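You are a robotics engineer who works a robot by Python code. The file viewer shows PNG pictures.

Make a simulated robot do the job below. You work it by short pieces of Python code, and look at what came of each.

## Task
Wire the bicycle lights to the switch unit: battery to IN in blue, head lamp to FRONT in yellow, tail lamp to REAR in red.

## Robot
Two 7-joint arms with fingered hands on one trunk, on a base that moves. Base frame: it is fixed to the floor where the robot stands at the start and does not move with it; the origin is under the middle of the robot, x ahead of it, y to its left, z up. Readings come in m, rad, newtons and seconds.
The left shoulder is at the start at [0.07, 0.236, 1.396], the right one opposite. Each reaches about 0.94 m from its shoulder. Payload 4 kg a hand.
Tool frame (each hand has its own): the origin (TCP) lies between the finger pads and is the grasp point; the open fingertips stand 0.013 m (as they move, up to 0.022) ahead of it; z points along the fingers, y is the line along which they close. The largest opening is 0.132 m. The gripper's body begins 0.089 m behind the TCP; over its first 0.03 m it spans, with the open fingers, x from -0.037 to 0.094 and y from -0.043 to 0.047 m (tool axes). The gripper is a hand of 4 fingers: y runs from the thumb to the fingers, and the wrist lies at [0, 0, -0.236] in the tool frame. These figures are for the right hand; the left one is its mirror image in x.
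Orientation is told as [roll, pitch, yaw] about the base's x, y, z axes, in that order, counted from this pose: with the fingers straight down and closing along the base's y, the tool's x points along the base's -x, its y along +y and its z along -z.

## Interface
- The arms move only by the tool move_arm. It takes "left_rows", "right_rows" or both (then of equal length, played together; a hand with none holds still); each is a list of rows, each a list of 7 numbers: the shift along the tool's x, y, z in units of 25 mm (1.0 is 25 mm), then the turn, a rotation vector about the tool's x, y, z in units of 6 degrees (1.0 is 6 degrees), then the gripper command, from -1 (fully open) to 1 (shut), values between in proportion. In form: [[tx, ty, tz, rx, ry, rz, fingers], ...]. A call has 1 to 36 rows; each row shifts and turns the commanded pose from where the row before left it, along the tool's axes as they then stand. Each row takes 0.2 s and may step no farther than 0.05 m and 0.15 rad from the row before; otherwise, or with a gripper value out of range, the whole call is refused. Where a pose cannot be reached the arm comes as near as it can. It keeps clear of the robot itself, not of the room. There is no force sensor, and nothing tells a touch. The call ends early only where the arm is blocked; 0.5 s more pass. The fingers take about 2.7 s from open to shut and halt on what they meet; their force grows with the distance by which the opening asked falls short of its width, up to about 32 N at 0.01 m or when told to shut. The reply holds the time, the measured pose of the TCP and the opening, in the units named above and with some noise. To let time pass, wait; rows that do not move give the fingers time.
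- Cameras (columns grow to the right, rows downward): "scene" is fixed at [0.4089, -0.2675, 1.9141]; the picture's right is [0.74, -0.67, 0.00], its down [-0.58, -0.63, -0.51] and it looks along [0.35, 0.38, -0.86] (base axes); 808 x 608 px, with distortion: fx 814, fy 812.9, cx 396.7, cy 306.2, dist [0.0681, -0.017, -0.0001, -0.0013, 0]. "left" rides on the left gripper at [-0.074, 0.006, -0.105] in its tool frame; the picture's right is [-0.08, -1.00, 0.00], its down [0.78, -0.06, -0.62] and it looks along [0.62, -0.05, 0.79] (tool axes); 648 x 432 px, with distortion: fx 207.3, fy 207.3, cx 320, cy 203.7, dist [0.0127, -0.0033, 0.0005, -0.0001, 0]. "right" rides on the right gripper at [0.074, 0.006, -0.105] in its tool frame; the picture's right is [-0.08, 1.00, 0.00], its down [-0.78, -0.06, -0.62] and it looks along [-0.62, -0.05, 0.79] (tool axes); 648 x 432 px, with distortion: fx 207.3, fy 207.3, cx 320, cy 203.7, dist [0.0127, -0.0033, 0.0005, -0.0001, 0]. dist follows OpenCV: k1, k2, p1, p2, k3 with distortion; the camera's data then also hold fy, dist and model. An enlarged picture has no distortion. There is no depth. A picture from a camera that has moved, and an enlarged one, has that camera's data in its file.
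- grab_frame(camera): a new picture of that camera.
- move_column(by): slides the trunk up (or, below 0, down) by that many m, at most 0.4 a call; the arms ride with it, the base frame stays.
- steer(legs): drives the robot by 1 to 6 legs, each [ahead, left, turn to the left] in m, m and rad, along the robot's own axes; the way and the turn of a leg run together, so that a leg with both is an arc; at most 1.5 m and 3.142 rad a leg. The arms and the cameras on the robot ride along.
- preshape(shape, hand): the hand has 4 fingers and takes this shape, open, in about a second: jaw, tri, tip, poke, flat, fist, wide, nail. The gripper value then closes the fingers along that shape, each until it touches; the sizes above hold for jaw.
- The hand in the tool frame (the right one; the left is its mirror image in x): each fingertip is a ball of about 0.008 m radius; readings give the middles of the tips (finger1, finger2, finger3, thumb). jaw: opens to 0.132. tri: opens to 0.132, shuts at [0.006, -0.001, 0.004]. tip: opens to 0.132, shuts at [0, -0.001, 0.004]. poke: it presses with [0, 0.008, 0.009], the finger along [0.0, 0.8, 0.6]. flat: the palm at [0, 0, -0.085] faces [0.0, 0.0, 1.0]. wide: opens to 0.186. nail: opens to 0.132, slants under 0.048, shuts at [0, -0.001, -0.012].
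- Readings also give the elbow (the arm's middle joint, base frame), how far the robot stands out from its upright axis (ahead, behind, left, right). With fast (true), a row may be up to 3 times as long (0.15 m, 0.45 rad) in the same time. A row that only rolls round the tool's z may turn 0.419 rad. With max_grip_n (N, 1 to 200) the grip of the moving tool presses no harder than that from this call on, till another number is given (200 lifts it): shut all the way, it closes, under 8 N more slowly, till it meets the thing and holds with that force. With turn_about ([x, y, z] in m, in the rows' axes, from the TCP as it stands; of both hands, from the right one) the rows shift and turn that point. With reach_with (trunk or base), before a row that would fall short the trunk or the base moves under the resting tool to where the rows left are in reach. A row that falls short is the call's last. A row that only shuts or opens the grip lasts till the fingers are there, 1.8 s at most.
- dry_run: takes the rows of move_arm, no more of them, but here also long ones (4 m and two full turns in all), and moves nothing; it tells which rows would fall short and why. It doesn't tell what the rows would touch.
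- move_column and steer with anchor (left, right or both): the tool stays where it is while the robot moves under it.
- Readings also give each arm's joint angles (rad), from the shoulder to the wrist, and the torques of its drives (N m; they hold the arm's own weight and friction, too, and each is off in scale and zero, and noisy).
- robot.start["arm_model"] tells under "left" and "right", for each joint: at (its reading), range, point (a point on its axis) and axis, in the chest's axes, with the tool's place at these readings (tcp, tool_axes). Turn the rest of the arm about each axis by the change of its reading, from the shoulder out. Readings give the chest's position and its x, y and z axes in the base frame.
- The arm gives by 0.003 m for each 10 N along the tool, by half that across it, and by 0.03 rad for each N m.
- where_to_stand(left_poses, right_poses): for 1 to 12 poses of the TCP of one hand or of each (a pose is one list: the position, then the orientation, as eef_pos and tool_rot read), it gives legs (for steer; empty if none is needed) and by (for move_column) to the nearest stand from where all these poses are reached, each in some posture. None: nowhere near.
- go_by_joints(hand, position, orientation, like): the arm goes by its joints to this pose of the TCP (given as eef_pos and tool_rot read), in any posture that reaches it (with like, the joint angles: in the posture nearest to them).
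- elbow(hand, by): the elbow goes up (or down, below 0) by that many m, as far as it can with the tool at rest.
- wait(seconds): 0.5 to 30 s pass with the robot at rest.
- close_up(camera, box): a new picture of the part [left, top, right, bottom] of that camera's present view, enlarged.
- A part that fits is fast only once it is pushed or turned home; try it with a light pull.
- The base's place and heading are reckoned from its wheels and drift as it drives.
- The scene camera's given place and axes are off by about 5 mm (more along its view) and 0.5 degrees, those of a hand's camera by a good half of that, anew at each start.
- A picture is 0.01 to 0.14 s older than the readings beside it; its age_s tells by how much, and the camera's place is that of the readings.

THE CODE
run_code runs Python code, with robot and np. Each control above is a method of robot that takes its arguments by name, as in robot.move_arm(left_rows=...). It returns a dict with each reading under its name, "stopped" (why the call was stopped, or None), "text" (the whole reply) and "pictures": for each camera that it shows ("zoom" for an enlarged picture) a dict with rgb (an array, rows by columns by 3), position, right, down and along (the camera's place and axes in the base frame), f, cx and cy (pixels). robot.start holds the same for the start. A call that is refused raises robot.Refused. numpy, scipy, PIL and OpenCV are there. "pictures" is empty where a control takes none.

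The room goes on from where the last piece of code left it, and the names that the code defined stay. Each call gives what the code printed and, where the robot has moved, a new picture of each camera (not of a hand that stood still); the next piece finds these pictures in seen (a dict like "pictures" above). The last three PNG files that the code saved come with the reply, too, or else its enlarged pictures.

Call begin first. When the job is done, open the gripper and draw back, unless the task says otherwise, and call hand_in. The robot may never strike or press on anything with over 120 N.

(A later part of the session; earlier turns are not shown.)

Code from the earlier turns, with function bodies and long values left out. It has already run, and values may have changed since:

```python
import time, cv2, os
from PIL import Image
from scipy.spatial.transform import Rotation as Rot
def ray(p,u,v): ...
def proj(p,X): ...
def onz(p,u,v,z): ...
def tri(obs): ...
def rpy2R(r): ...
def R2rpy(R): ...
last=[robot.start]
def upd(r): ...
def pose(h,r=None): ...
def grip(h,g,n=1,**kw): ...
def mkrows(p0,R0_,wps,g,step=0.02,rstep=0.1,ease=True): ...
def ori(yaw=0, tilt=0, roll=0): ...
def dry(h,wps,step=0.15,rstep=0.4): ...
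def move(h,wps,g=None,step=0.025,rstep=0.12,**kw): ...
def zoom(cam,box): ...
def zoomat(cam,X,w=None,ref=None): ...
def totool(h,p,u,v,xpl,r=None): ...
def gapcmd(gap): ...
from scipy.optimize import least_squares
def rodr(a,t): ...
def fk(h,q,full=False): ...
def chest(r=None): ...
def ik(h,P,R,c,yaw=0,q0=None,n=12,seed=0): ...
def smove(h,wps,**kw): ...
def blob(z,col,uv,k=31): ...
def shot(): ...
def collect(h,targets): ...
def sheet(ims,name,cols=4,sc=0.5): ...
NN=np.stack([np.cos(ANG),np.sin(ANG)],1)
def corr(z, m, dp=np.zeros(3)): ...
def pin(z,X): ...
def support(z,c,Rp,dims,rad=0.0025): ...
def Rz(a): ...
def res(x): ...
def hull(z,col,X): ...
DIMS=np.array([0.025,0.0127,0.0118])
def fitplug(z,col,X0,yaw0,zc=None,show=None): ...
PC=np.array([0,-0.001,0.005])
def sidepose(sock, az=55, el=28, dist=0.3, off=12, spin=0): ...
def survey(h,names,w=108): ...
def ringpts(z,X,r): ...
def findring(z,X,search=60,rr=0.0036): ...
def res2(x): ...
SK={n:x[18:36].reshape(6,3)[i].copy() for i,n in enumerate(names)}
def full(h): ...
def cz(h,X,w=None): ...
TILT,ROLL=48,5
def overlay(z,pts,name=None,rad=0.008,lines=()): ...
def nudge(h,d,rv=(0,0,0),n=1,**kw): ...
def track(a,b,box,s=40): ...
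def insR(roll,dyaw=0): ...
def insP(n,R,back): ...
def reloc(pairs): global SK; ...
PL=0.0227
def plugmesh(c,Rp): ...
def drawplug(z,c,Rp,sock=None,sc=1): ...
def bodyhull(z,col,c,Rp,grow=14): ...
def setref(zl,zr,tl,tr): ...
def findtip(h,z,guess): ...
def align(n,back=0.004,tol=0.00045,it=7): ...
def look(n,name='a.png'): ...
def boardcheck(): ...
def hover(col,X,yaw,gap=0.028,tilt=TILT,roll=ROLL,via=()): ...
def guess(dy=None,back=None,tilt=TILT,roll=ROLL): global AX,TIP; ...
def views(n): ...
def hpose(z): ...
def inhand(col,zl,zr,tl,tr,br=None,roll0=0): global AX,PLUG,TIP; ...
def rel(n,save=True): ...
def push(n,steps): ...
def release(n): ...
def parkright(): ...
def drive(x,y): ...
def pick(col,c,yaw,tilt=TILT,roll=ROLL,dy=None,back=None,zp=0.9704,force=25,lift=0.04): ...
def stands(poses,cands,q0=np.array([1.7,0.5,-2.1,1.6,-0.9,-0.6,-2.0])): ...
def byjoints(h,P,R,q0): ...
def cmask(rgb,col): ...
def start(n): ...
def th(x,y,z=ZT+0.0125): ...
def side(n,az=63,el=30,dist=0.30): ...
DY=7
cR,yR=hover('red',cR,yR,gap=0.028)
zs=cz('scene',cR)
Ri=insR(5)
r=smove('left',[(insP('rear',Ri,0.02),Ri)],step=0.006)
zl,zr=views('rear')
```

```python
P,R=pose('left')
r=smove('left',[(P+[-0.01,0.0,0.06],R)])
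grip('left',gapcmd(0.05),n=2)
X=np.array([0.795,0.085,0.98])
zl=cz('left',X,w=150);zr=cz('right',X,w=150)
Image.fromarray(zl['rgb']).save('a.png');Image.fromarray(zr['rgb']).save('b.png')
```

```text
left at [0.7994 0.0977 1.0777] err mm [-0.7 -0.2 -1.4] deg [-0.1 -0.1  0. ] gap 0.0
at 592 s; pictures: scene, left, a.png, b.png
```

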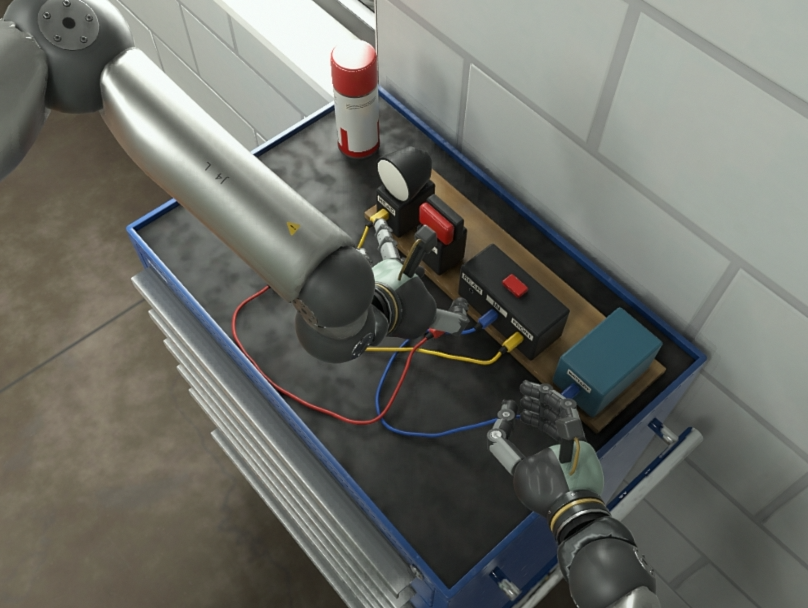

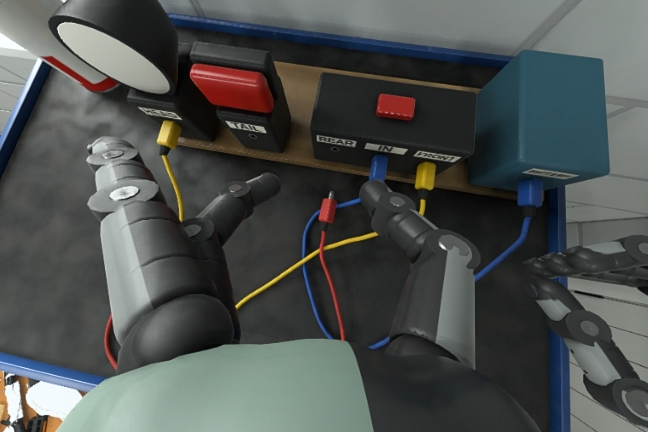

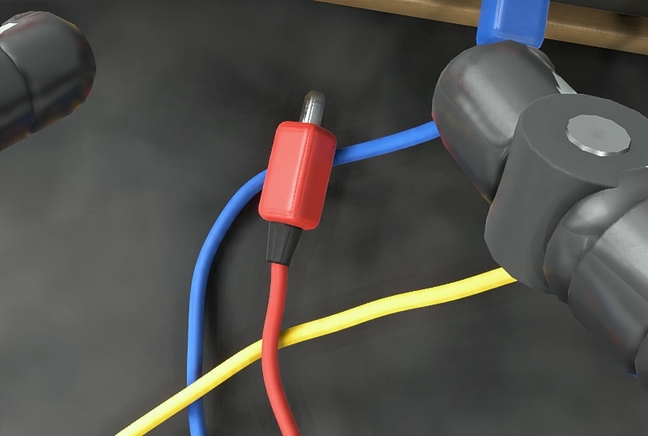

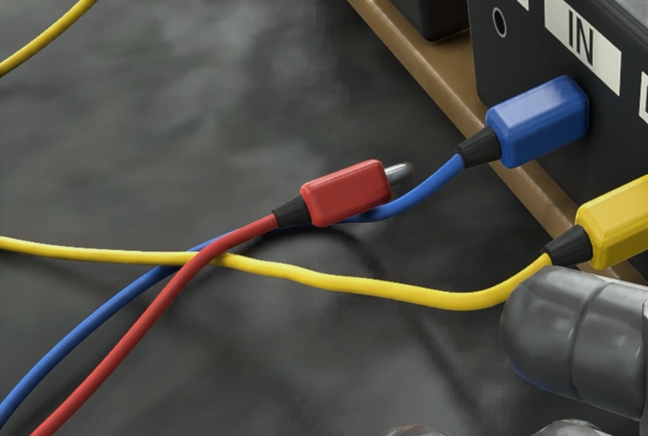

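```python
def fit6(col,zs,tips,cords,roll0=-0.4):
    t,e1=tri([(z,*p) for z,p in zip(zs,tips)]);k,e2=tri([(z,*p) for z,p in zip(zs,cords)]);a=(t-k)/np.linalg.norm(t-k);print('len',np.linalg.norm(t-k),e1,e2)
    y=np.cross([0,0,1.],a);y/=np.linalg.norm(y);R0p=np.stack([a,y,np.cross(a,y)],1);c0=(t+k)/2;best=None
    for r0 in (roll0,0,0.4,roll0-np.pi/2):
        Rr=R0p@rodr(np.array([1.,0,0]),r0);so=[np.max(bodyhull(z,col,c0,Rr,12)@NN.T,0) for z in zs]
        def f(x):
            Rp=Rr@Rot.from_rotvec(x[3:6]).as_matrix();c=c0+x[:3];o=[]
            for i,z in enumerate(zs):
                cc=c+(x[6:9] if i else 0);o+=[(support(z,cc,Rp,DIMS)-so[i])/1.5,(pin(z,cc+PL*Rp[:,0])[0][0]-tips[i])/1.5,(pin(z,cc-0.0225*Rp[:,0])[0][0]-cords[i])/2]
            return np.r_[np.concatenate(o),x[6:9]/0.001]
        s=least_squares(f,np.zeros(9),x_scale=[.001]*3+[.05]*3+[.001]*3,loss='soft_l1')
        if best is None or s.cost<best[0]: best=(s.cost,c0+s.x[:3],Rr@Rot.from_rotvec(s.x[3:6]).as_matrix(),s.x[6:9])
    _,c,Rp,d=best;e=Rot.from_matrix(Rp).as_euler('ZYX',degrees=True);print('centre',c,'yaw,pitch(down),roll',e.round(1),'cost',round(best[0],1))
    sheet([drawplug(z,c+(d if i else 0),Rp) for i,z in enumerate(zs)],'a.png',cols=2,sc=1);return c,Rp
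cP,RP=fit6('red',[zl,zr],[(315,92),(411,169)],[(279,264),(274,220)])
mr=np.argwhere(cmask(zr['rgb'],'blue'))[:,::-1]
for uv in [(425,133),(390,144),(350,155),(255,184),(232,207),(212,243),(198,290)]:
    o,d=ray(zl,*uv);Xs=np.array([o+d*(z-o[2])/d[2] for z in np.arange(0.963,1.01,0.0005)]);q=np.round(pin(zr,Xs)[0]).astype(int)
    ok=(q[:,0]>=0)&(q[:,0]<648)&(q[:,1]>=0)&(q[:,1]<436);ok[ok]=cmask(zr['rgb'],'blue')[q[ok,1],q[ok,0]]
    if ok.any(): print(uv,np.round((Xs[ok].mean(0)-cP)*1000,1))
```

```text
len 0.044982320929158146 [0.0001, 0.0001] [0.0002, 0.0002]
centre [0.8044 0.0934 0.9818] yaw,pitch(down),roll [ -2.5   0.1 -43.3] cost 12.5
(425, 133) [ 13.6 -28.8   9.5]
(390, 144) [ 10.9 -21.5   2.7]
(350, 155) [  7.9 -12.5  -4.5]
at 592 s; pictures: a.png
```

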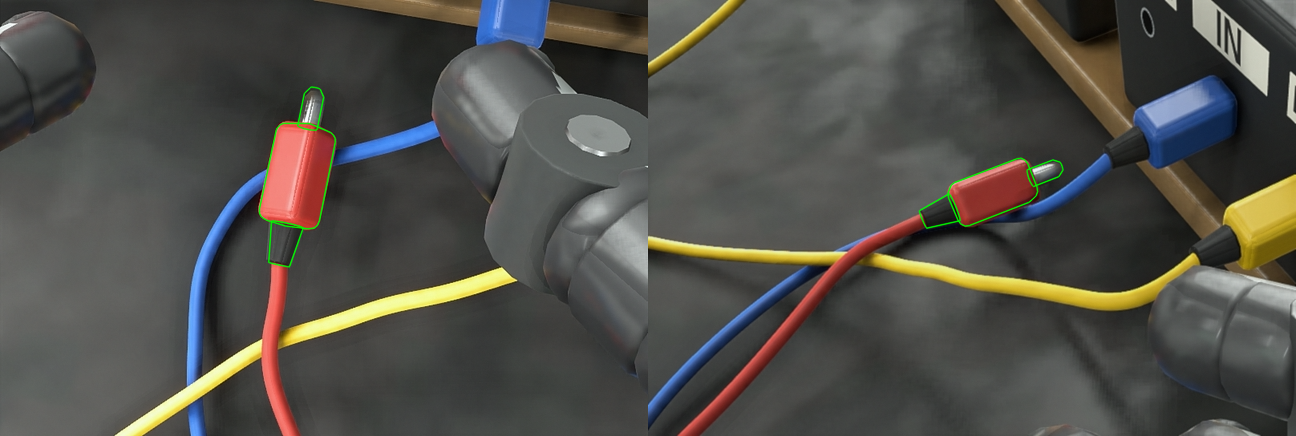

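```python
print(cP, PC, pose('left'), last[0]['left_fingertips'], last[0]['left_finger_gap'])
zl=cz('left',cP,w=140);zr=cz('right',cP,w=110)
sheet([zl['rgb'],zr['rgb']],'a.png',cols=2,sc=1)
s=robot.grab_frame(camera='scene')['pictures']['scene'];Image.fromarray(s['rgb']).save('b.png')
sheet([full('left')['rgb'],full('right')['rgb']],'c.png',cols=2,sc=1)
```

```text
[0.8044 0.0934 0.9818] [ 0.    -0.001  0.005] (array([0.7999, 0.0975, 1.0781]), array([[-0.6711, -0.1068,  0.7336],
       [-0.0087,  0.9906,  0.1362],
       [-0.7413,  0.085 , -0.6658]])) [[-0.0229, 0.1008, -0.0108], [0.0001, 0.0323, 0.0048], [0.0224, 0.1022, -0.0117], [0.0003, -0.0348, 0.0031]] 0.0504
at 592 s; pictures: a.png, b.png, c.png
```

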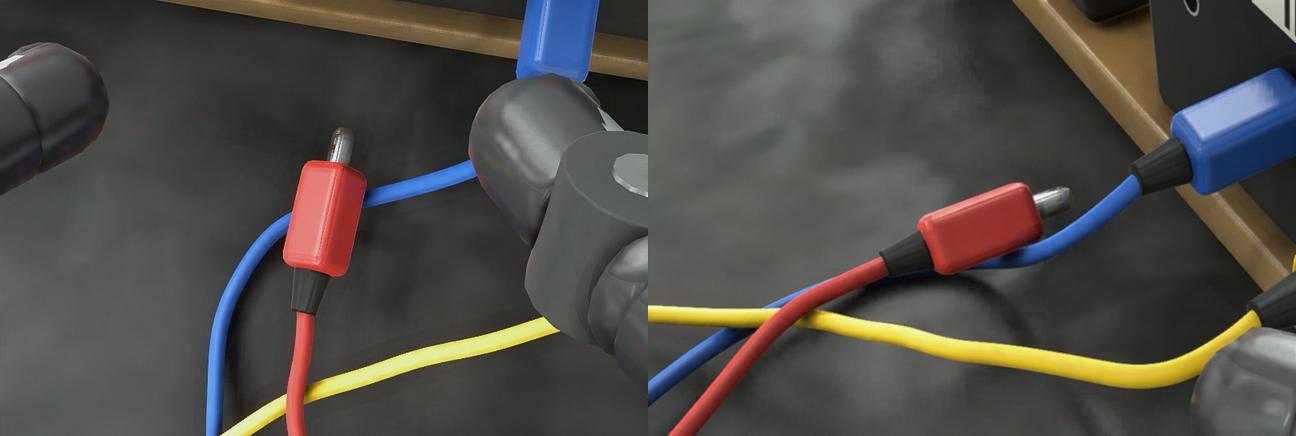

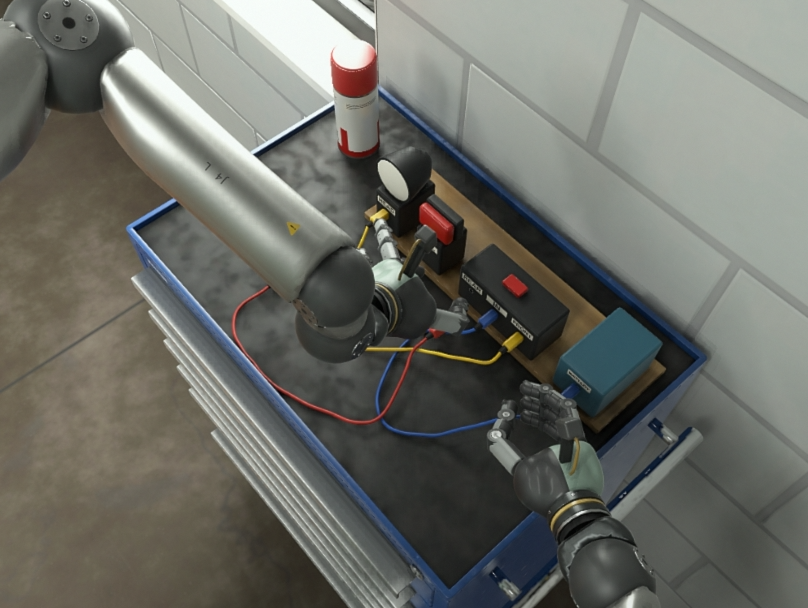

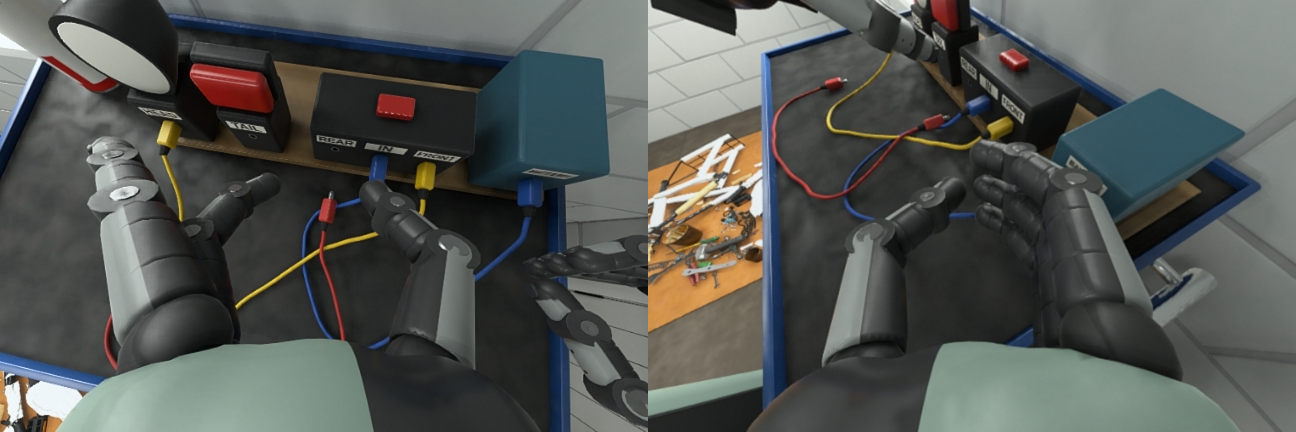

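```python
yawP=np.radians(-2.5);RL=28
Rg=ori(-2.5+4,48,RL);axP=Rz(yawP)[:,0]
upP=Rz(yawP)@np.array([0,-np.sin(np.radians(RL)),np.cos(np.radians(RL))])
T=cP-0.005*axP+np.array([0,0,0.0015])
grip('left',gapcmd(0.028),n=2)
r=smove('left',[(T+[-0.01,0,0.07]-Rg@PC,Rg),(T+[-0.008,-0.004,0.028]-Rg@PC,Rg)])
print(r['left_joint angles'],r['left_finger_gap'],r['left_fingertips'])
zl=cz('left',cP,w=140);zr=cz('right',cP+[0,0,0.008],w=110)
def mark(z,Xs,col=(0,255,0)):
    im=z['rgb'].copy()
    for X in Xs: cv2.circle(im,tuple(int(v) for v in pin(z,X)[0][0]),4,col,-1)
    return im
pts=[cP,cP+0.0225*axP,cP-0.0225*axP]
sheet([mark(zl,pts),mark(zr,pts)],'a.png',cols=2,sc=1)
```

```text
left at [0.7883 0.09   1.0137] err mm [ 0.6  1.2 -1. ] deg [ 0.1 -0.1 -0.2] gap 0.0268
[1.578, -0.049, -2.29, 1.499, -1.333, -0.787, -1.587] 0.0268 [[-0.0226, 0.0988, -0.0093], [-0.0004, 0.0228, 0.005], [0.0232, 0.1019, -0.0119], [-0.0003, -0.0241, 0.0041]]
at 595 s; pictures: scene, left, a.png
```

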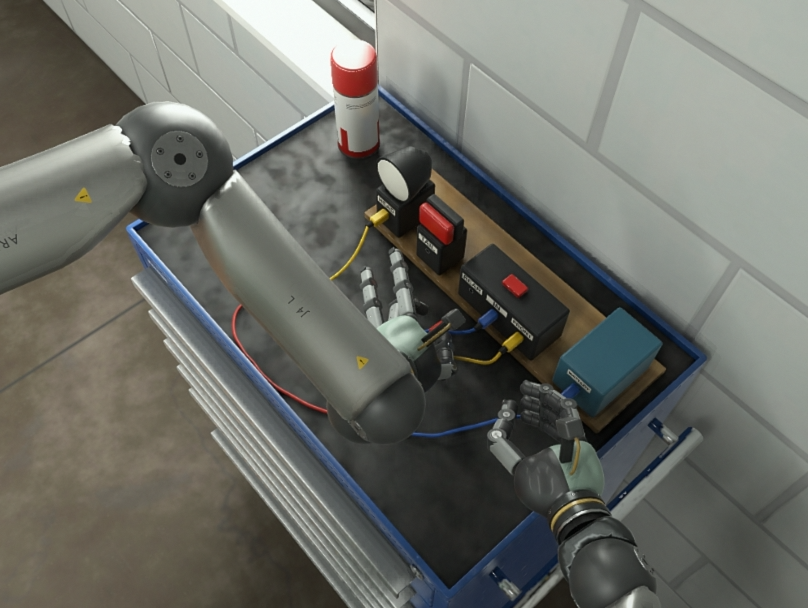

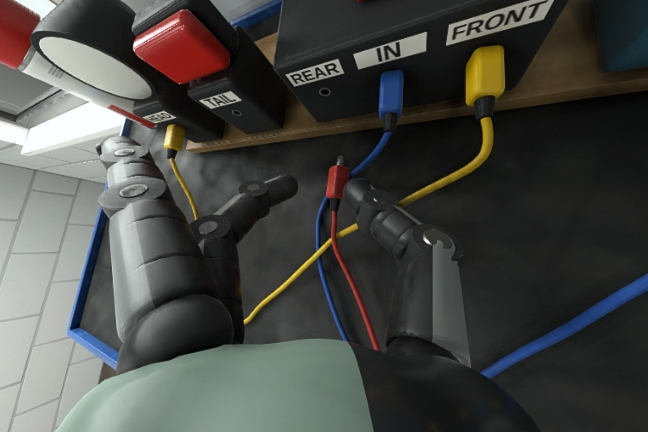

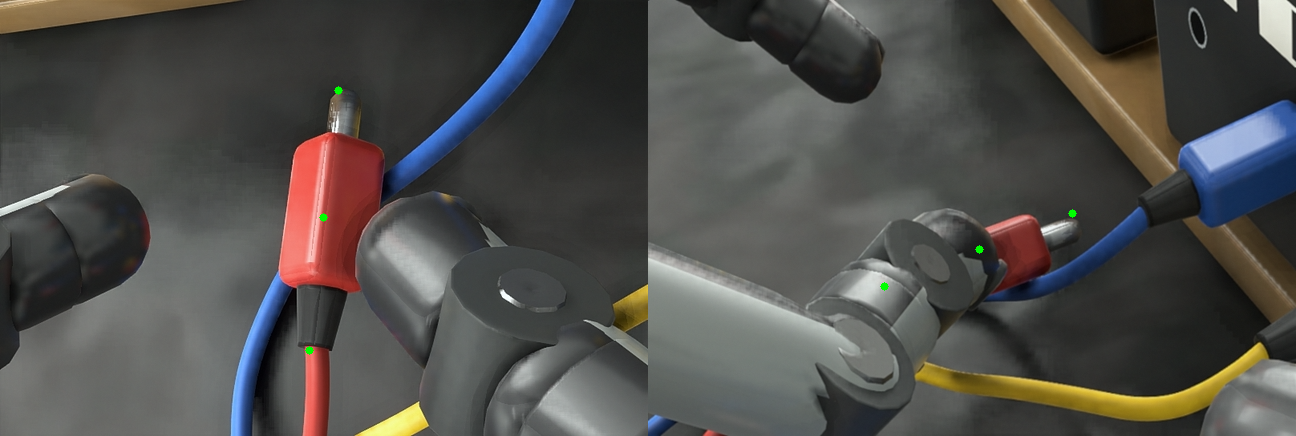

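```python
P,R=hpose(zl)
tp,e=tri([(zl,345,92),(zr,432,229)]);print('tip',tp,e)
for nm,a,b in (('finger',(101,224),(205,70)),('thumb',(424,258),(310,247))):
    X,e=tri([(zl,*a),(zr,*b)]);print(nm,X,e,'tool',np.round(R.T@(X-P)*1000,1), 'px radius',0.008*zl['f']/pin(zl,X)[1][0],0.008*zr['f']/pin(zr,X)[1][0])
print(last[0]['left_fingertips'])
def circ(z,Xs,rad=0.008,col=(0,255,0)):
    im=z['rgb'].copy()
    for X in Xs:
        uv,d=pin(z,X);cv2.circle(im,tuple(int(v) for v in uv[0]),int(rad*z['f']/d[0]),col,1)
    return im
ft=[P+R@np.array(last[0]['left_fingertips'][i]) for i in (1,3)]
sheet([circ(zl,ft),circ(zr,ft)],'a.png',cols=2,sc=1)
```

```text
tip [0.8284 0.0929 0.977 ] [0.0003, 0.0003]
finger [0.7942 0.1138 1.0162] [0.0005, 0.0005] tool [ 2.3 22.6 12.6] px radius 55.863943476233835 39.589408874716234
thumb [0.7934 0.0705 1.0013] [0.001, 0.001] tool [ -1.8 -22.6   6.5] px radius 58.11728514307493 40.868931389014776
[[-0.0226, 0.0988, -0.0093], [-0.0004, 0.0228, 0.005], [0.0232, 0.1019, -0.0119], [-0.0003, -0.0241, 0.0041]]
at 595 s; pictures: a.png
```

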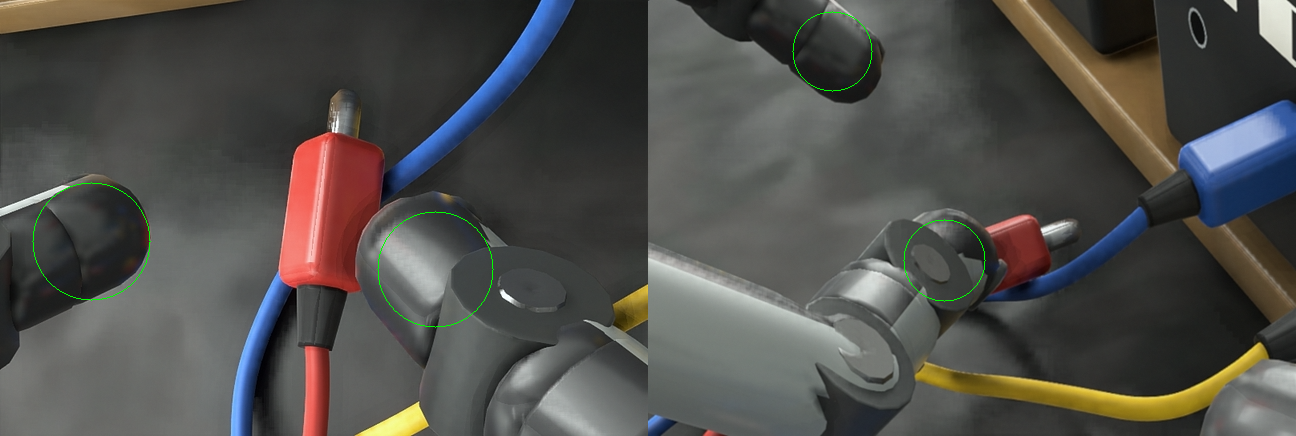

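```python
Rg=ori(-2.5+4,48,5)
r=smove('left',[(T+[-0.012,0.004,0.05]-Rg@PC,Rg)])
zl=cz('left',cP,w=110);zr=cz('right',cP,w=80)
Image.fromarray(mark(zl,pts)).save('a.png');Image.fromarray(mark(zr,pts)).save('b.png')
```

```text
left at [0.785  0.0983 1.0365] err mm [ 1.3  0.1 -0.2] deg [-0.1 -0.1 -0. ] gap 0.0268
at 597 s; pictures: scene, left, a.png, b.png
```

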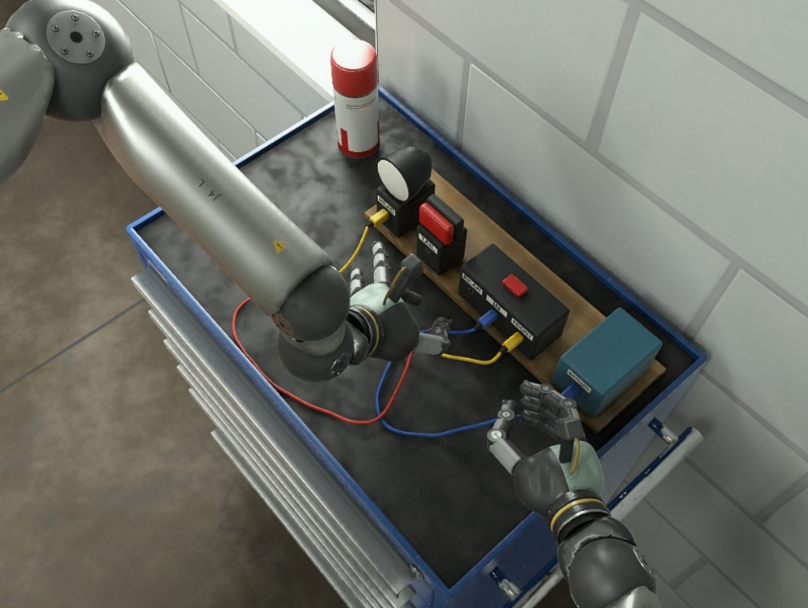

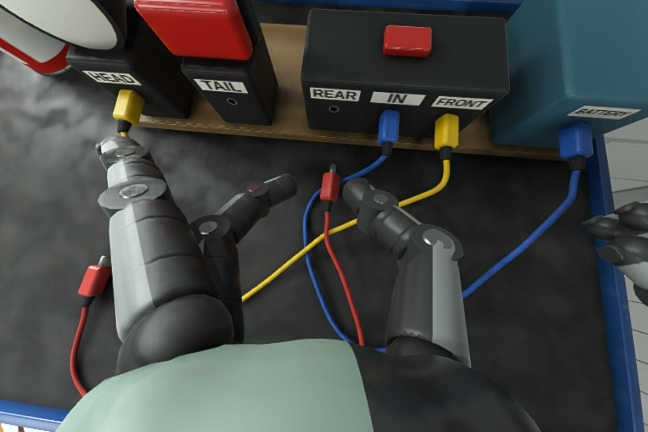

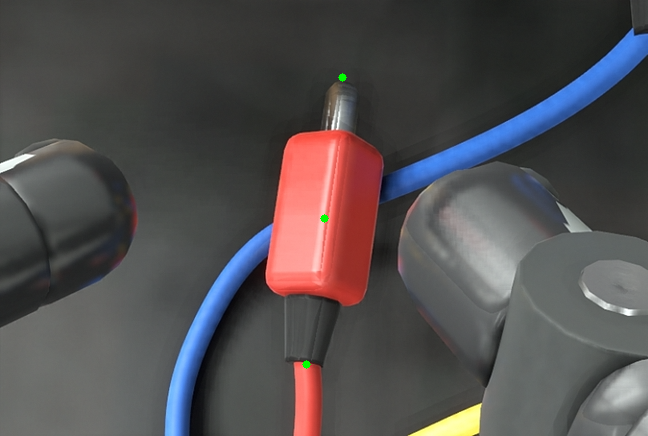

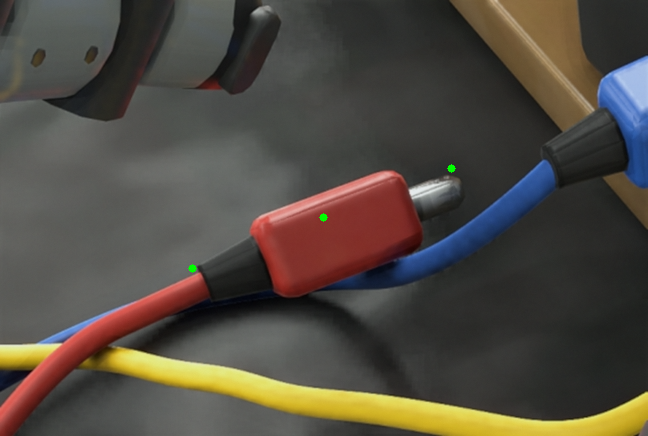

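```python
c1,Rp1=fit6('red',[zl,zr],[(342,83),(463,187)],[(308,362),(202,284)])
for h in ('left','right'):
    z=cz(h,SK['rear']);uv,sc=findring(z,SK['rear'],search=60);print(h,sc,uv-pin(z,SK['rear'])[0][0], z['f']/pin(z,SK['rear'])[1][0]/1000,'px/mm')
```

```text
len 0.04543430721034867 [0.0003, 0.0003] [0.0001, 0.0001]
centre [0.8045 0.0934 0.981 ] yaw,pitch(down),roll [ -2.5   0.7 -41. ] cost 19.8
left 78.03576613066184 [1.5 2.5] 7.394360713345083 px/mm
right 39.272448831203604 [ 1.25 -0.25] 4.840958013754846 px/mm
at 597 s; pictures: a.png
```

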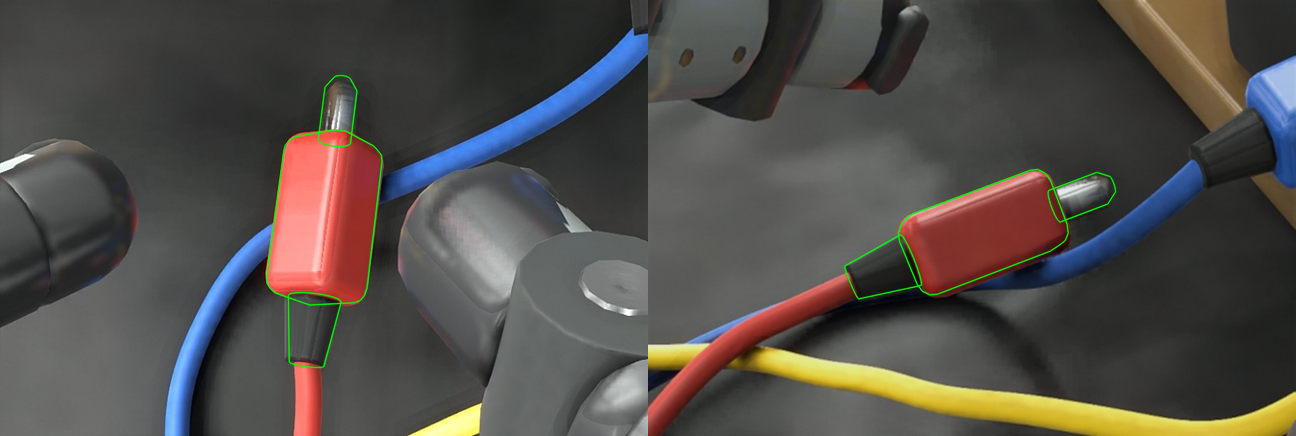

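```python
t,e1=tri([(zl,342,83),(zr,463,187)]);k,e2=tri([(zl,308,362),(zr,202,284)])
c2=(t+k)/2;a=(t-k)/np.linalg.norm(t-k);print(t,k,c2,a)
# blue cord by epipolar matching
Lb=np.array([(640,42),(590,92),(540,127),(480,156),(430,173),(390,186),(265,243),(235,268),(210,305),(190,355),(178,420)],float)
Rb=np.array([(548,172),(520,200),(480,235),(440,260),(400,273),(350,280),(300,285),(250,291),(200,297),(150,302),(100,322),(50,342)],float)
from scipy.interpolate import interp1d
Ri_=interp1d(np.arange(len(Rb)),Rb,axis=0)(np.linspace(0,len(Rb)-1,120))
for u in Lb:
    best=min(((max(tri([(zl,*u),(zr,*v)])[1]),tuple(v)) for v in Ri_))
    X,_=tri([(zl,*u),(zr,*best[1])]);print(u,np.round(best[1]),np.round((X-c2)*1000,1),best[0])
```

```text
[0.828  0.0923 0.9776] [0.7826 0.0941 0.9786] [0.8053 0.0932 0.9781] [ 0.999  -0.0402 -0.0218]
[640.  42.] [543. 177.] [ 20.7 -40.3  26.7] 0.0
[590.  92.] [505. 214.] [ 16.  -35.4  19.7] 0.0001
[540. 127.] [471. 240.] [ 12.5 -29.8  13.1] 0.0001
[480. 156.] [442. 259.] [  9.8 -22.4   6. ] 0.0001
[430. 173.] [419. 267.] [  8.2 -15.5   0.6] 0.0001
[390. 186.] [405. 271.] [ 7.2 -9.8 -3.9] 0.0001
[265. 243.] [327. 282.] [ -0.8   9.8 -15.8] 0.0001
[235. 268.] [295. 286.] [ -5.2  14.5 -17.6] 0.0001
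[210. 305.] [253. 291.] [-11.8  18.2 -18.1] 0.0001
[190. 355.] [203. 297.] [-20.4  20.6 -17.1] 0.0001
[178. 420.] [133. 309.] [-31.9  21.3 -14.4] 0.0002
at 597 s; pictures: none, as the robot has not moved
```

```python
cP=c2.copy();cP[2]=0.9783
Rg=ori(-2.4+DY,48,2);axP=Rz(np.radians(-2.4))[:,0]
T=cP-0.006*axP+np.array([0,0,0.0007])
r=smove('left',[(T+[-0.008,0,0.02]-Rg@PC,Rg),(T+[-0.003,0,0.005]-Rg@PC,Rg)],step=0.008)
zl=cz('left',cP,w=140);P,R=hpose(zl);e=T-(P+R@PC);print(e)
r=nudge('left',e,n=3)
zl=cz('left',cP,w=140);zr=cz('right',cP,w=80);P,R=hpose(zl);print('pinch rel',np.round((P+R@PC-cP)*1000,1),r['left_eef_pos'])
pts=[t,k,c2]
sheet([mark(zl,pts),mark(zr,pts)],'a.png',cols=2,sc=1)
```

```text
left at [0.7914 0.0936 0.9887] err mm [-1.1 -0.4  1.3] deg [0.  0.6 0. ] gap 0.0268
[ 0.0041 -0.0006 -0.0049]
pinch rel [-5.8 -1.3  0.3] [0.796, 0.0931, 0.9844]
at 599 s; pictures: scene, left, a.png
```

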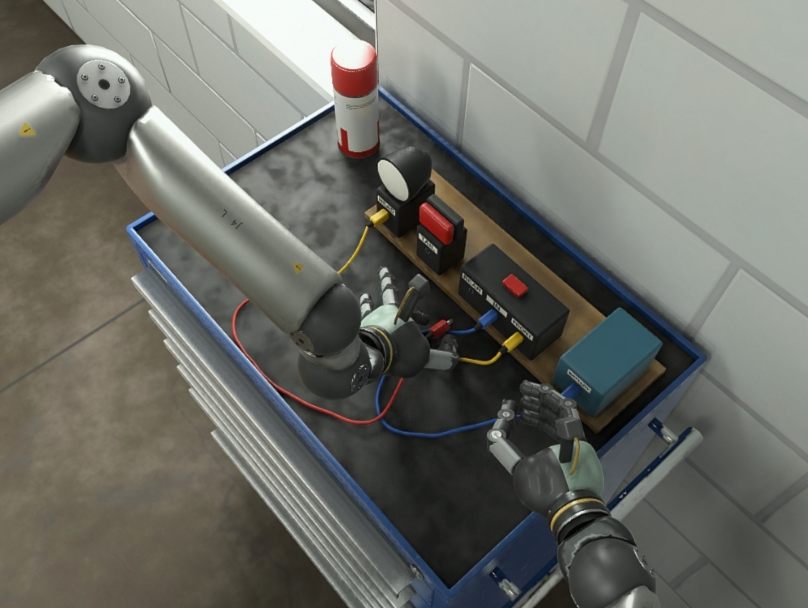

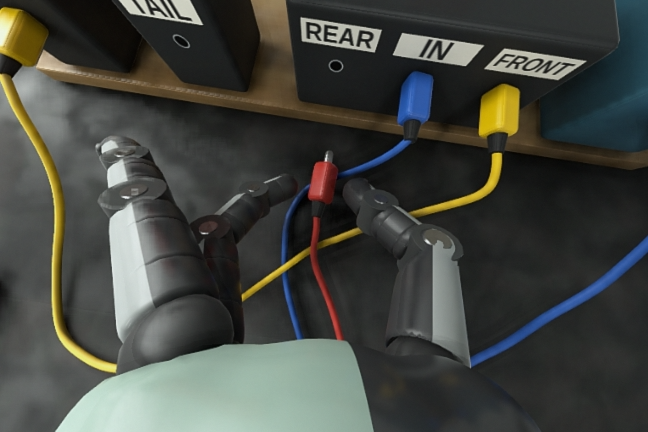

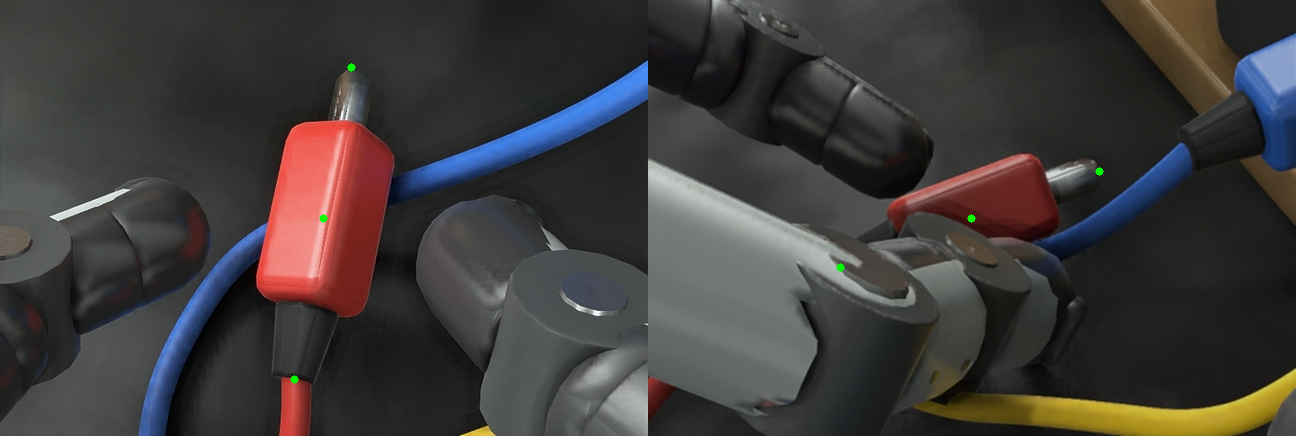

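```python
r=grip('left',1,n=4,max_grip_n=8);print(r['left_finger_gap'],r['left_fingertips'])
ims=[cz('left',cP,w=140)['rgb']]
r=grip('left',1,n=2,max_grip_n=25);print(r['left_finger_gap'],r['left_fingertips'])
ims.append(cz('left',cP,w=140)['rgb'])
for i in range(2):
    r=robot.wait(seconds=1.5);last[0]={**last[0],**r};print(r['left_finger_gap'],r['left_fingertips'])
    ims.append(cz('left',cP,w=140)['rgb'])
sheet(ims,'a.png',cols=2,sc=1)
```

```text
0.0108 [[-0.0238, 0.0847, 0.0012], [0.0006, 0.014, 0.0053], [0.0225, 0.0849, 0.0007], [-0.0004, -0.0142, 0.0045]]
0.0117 [[-0.0227, 0.0774, 0.0041], [0.0, 0.0111, 0.0041], [0.023, 0.0792, 0.0028], [-0.0008, -0.0144, 0.0028]]
0.0116 [[-0.0227, 0.0774, 0.0041], [0.0, 0.0111, 0.0041], [0.023, 0.0792, 0.0028], [0.0003, -0.0135, 0.0028]]
0.0116 [[-0.0227, 0.0774, 0.0041], [0.0, 0.0111, 0.0041], [0.023, 0.0792, 0.0028], [0.0003, -0.0135, 0.0028]]
at 605 s; pictures: scene, left, a.png
```

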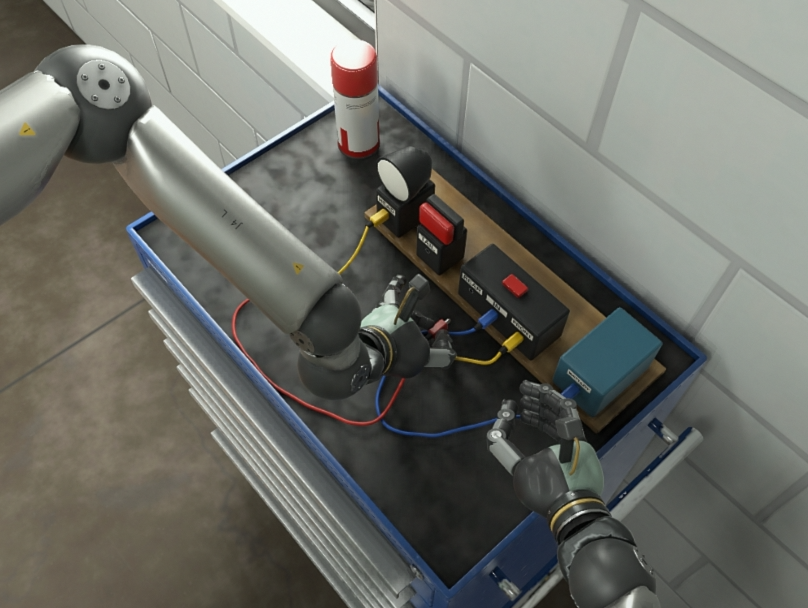

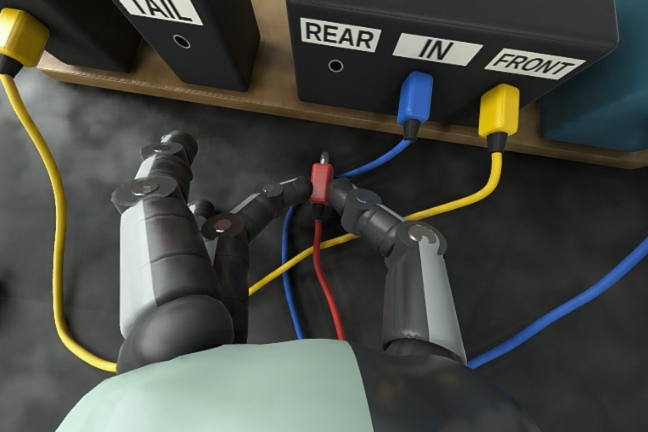

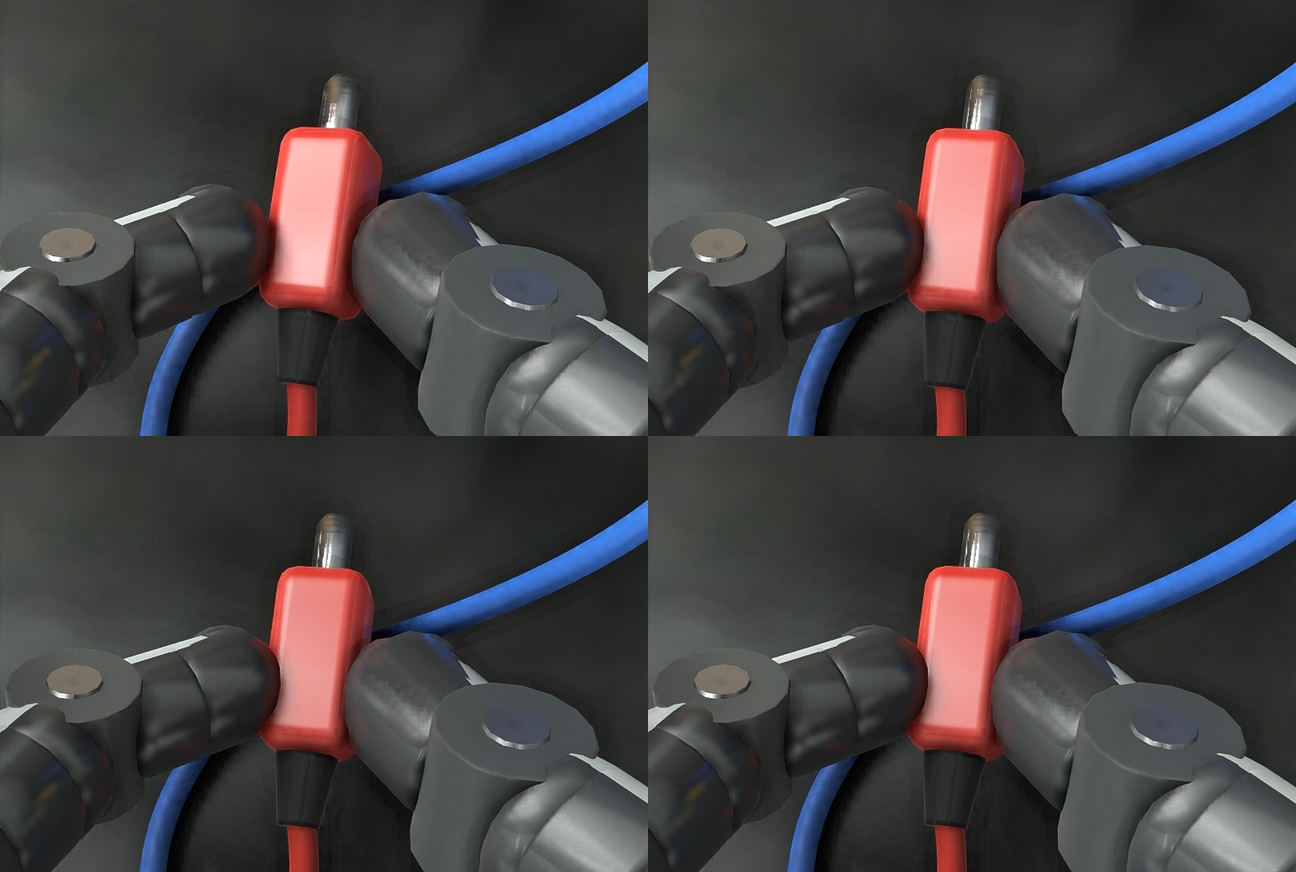

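```python
ims=[]
r=nudge('left',[-0.003,0,0.012],n=4)
for i in range(4):
    P,R=pose('left');ims.append(cz('left',P+R@(PC+np.array([-0.003,0,0.004])),w=140)['rgb']);print(last[0]['left_finger_gap'],last[0]['left_fingertips'][1],last[0]['left_fingertips'][3],last[0].get('time'))
    if i<3: r=grip('left',1,n=10)
sheet(ims,'a.png',cols=2,sc=1)
P,R=pose('left');Image.fromarray(cz('right',P+R@PC,w=80)['rgb']).save('b.png')
```

```text
0.0121 [0.0004, 0.013, 0.0036] [0.0003, -0.0135, 0.0028] None
0.0121 [0.0004, 0.013, 0.0036] [0.0003, -0.0135, 0.0028] None
0.0121 [0.0004, 0.013, 0.0036] [0.0003, -0.0135, 0.0028] None
0.0121 [0.0004, 0.013, 0.0036] [0.0003, -0.0135, 0.0028] None
at 613 s; pictures: scene, left, a.png, b.png
```

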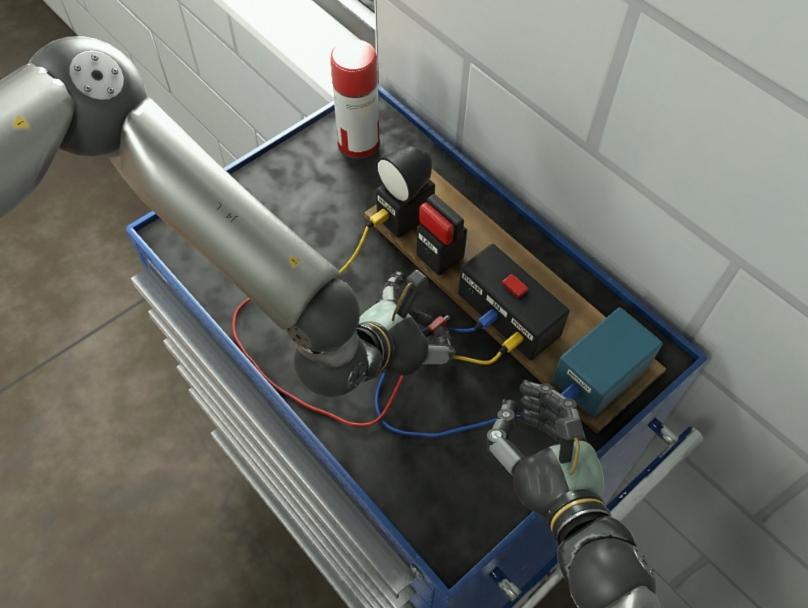

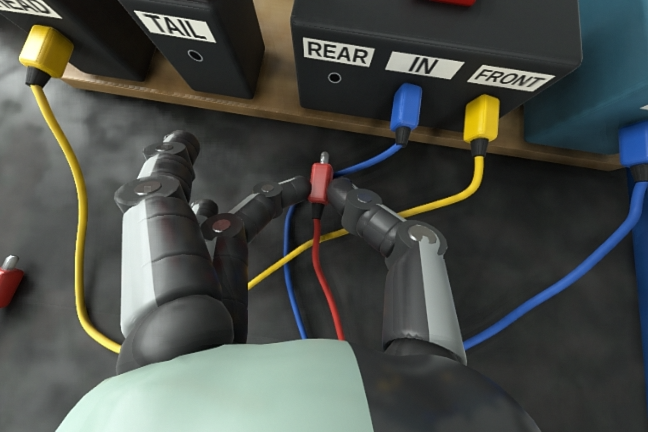

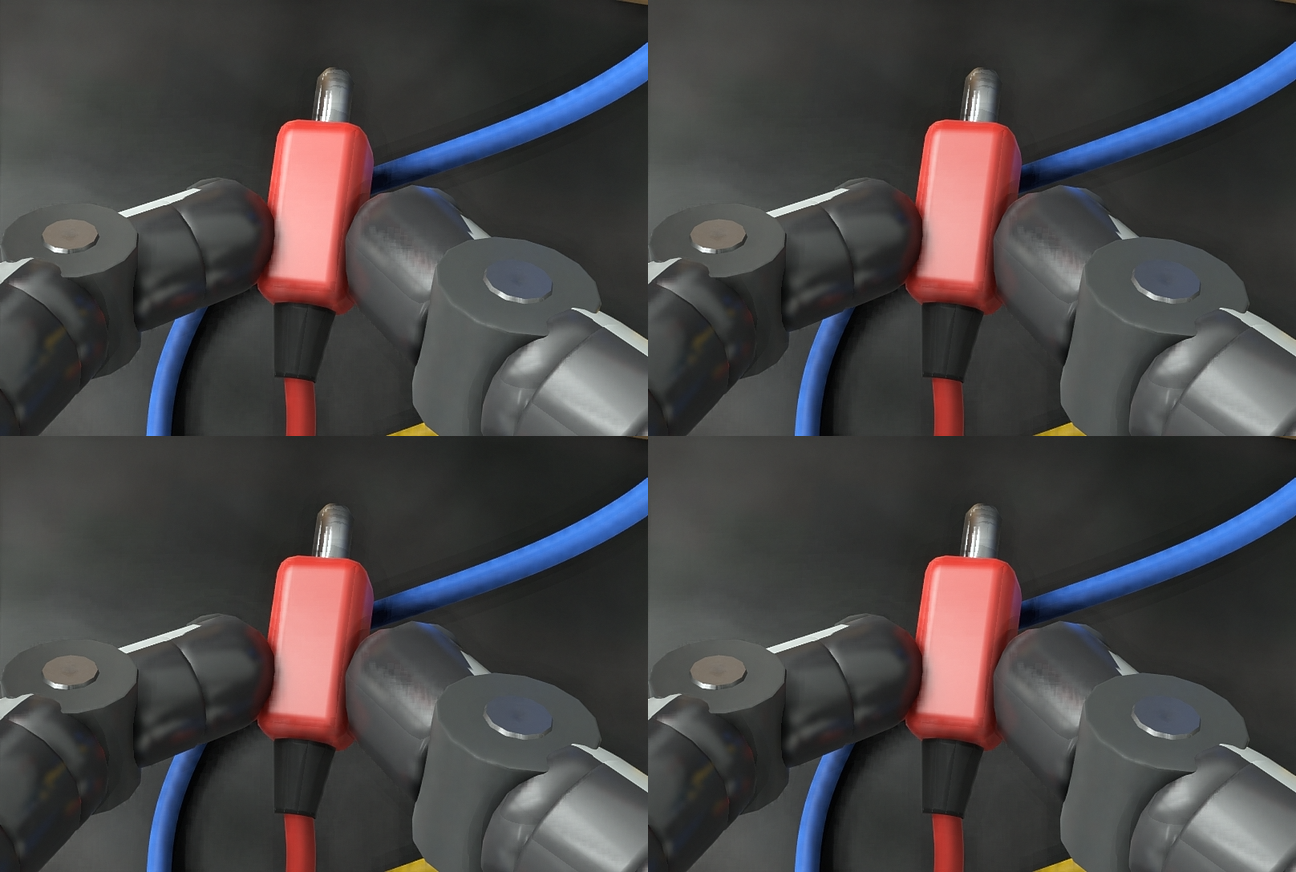

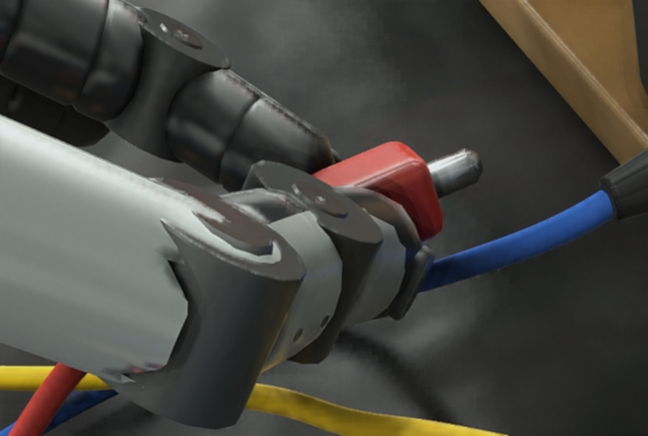

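```python
guess(dy=7,back=0.006,roll=2);TIP=PC+ori(7,48,2).T@np.array([PL+0.006,0,-0.0005])
Ri=insR(4)
r=nudge('left',[-0.003,0,0.008],n=3)
P,R=pose('left');a_=cz('left',P+R@PC,w=140)['rgb'];b_=cz('right',P+R@PC,w=110)['rgb']
sheet([a_,b_],'a.png',cols=2,sc=1)
print(insP('rear',Ri,0.035),P)
```

```text
[0.7954 0.0969 1.0129] [0.7899 0.0921 1.0022]
at 614 s; pictures: scene, left, a.png
```

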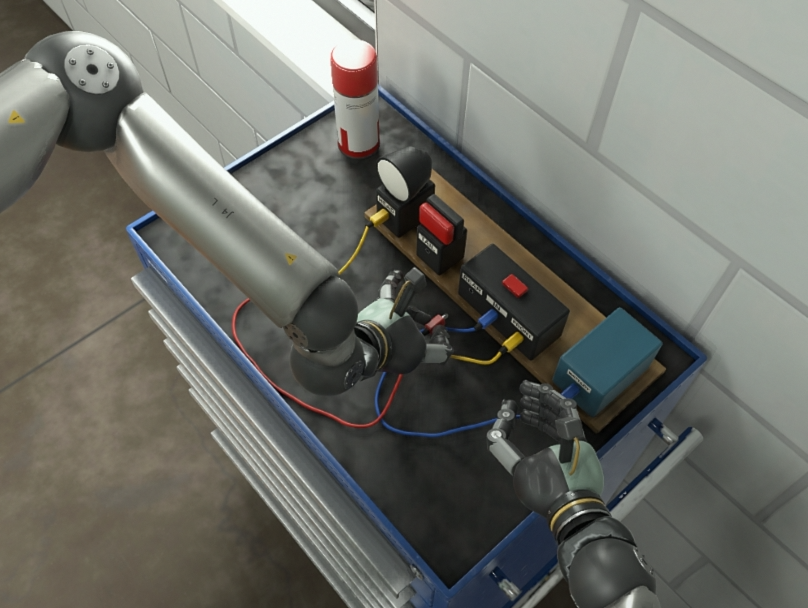

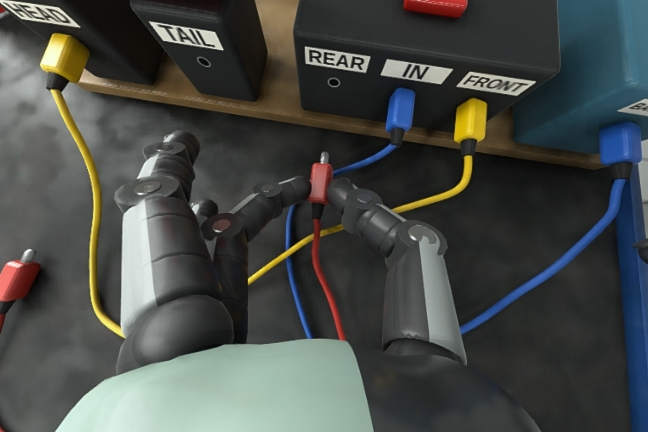

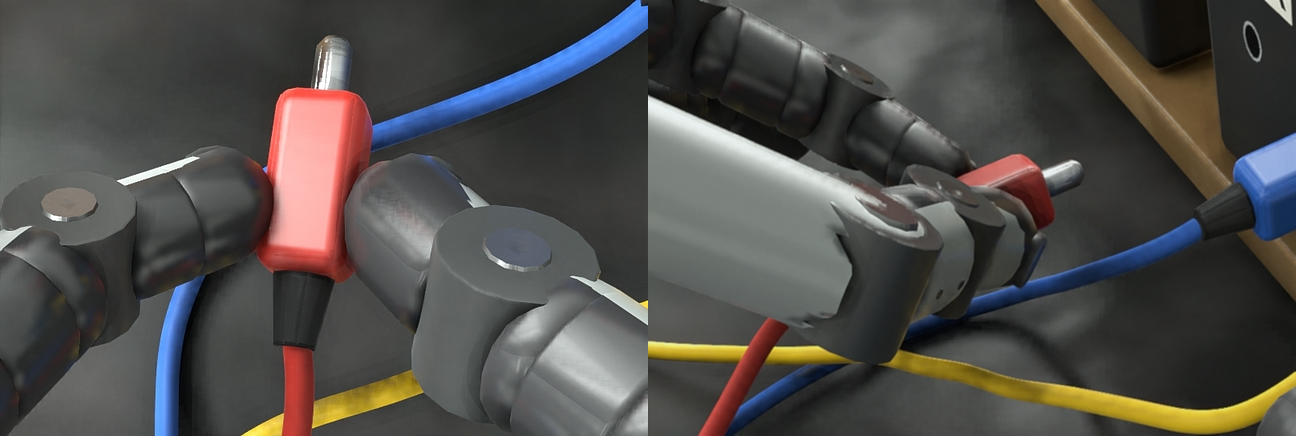

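```python
n='rear'
r=smove('left',[(insP(n,Ri,0.035),Ri)],step=0.008)
reloc([('left',n),('left','tail'),('right',n)])
r=smove('left',[(insP(n,Ri,0.02),Ri)],step=0.008)
zl,zr=views(n)
```

```text
left at [0.7942 0.098  1.0146] err mm [-1.2  1.1  1.7] deg [-0.1 -0.1 -0.1] gap 0.0121
left rear 80 [13.2  0. ]
left tail 82 [11.  0.]
right rear 39 [ 0.5 -1.2]
shift mm [-0.129  -1.3535  0.3681] res [-0.3  0.1 -0.3  0.   0.7  0.9  0.7]
left at [0.8117 0.095  1.0133] err mm [ 1.5 -0.3  0. ] deg [ 0.  -0.2 -0.1] gap 0.0121
guess px [[351.5072  71.7818]] [[323.4445 217.3576]]
at 616 s; pictures: scene, left, a.png, b.png
```

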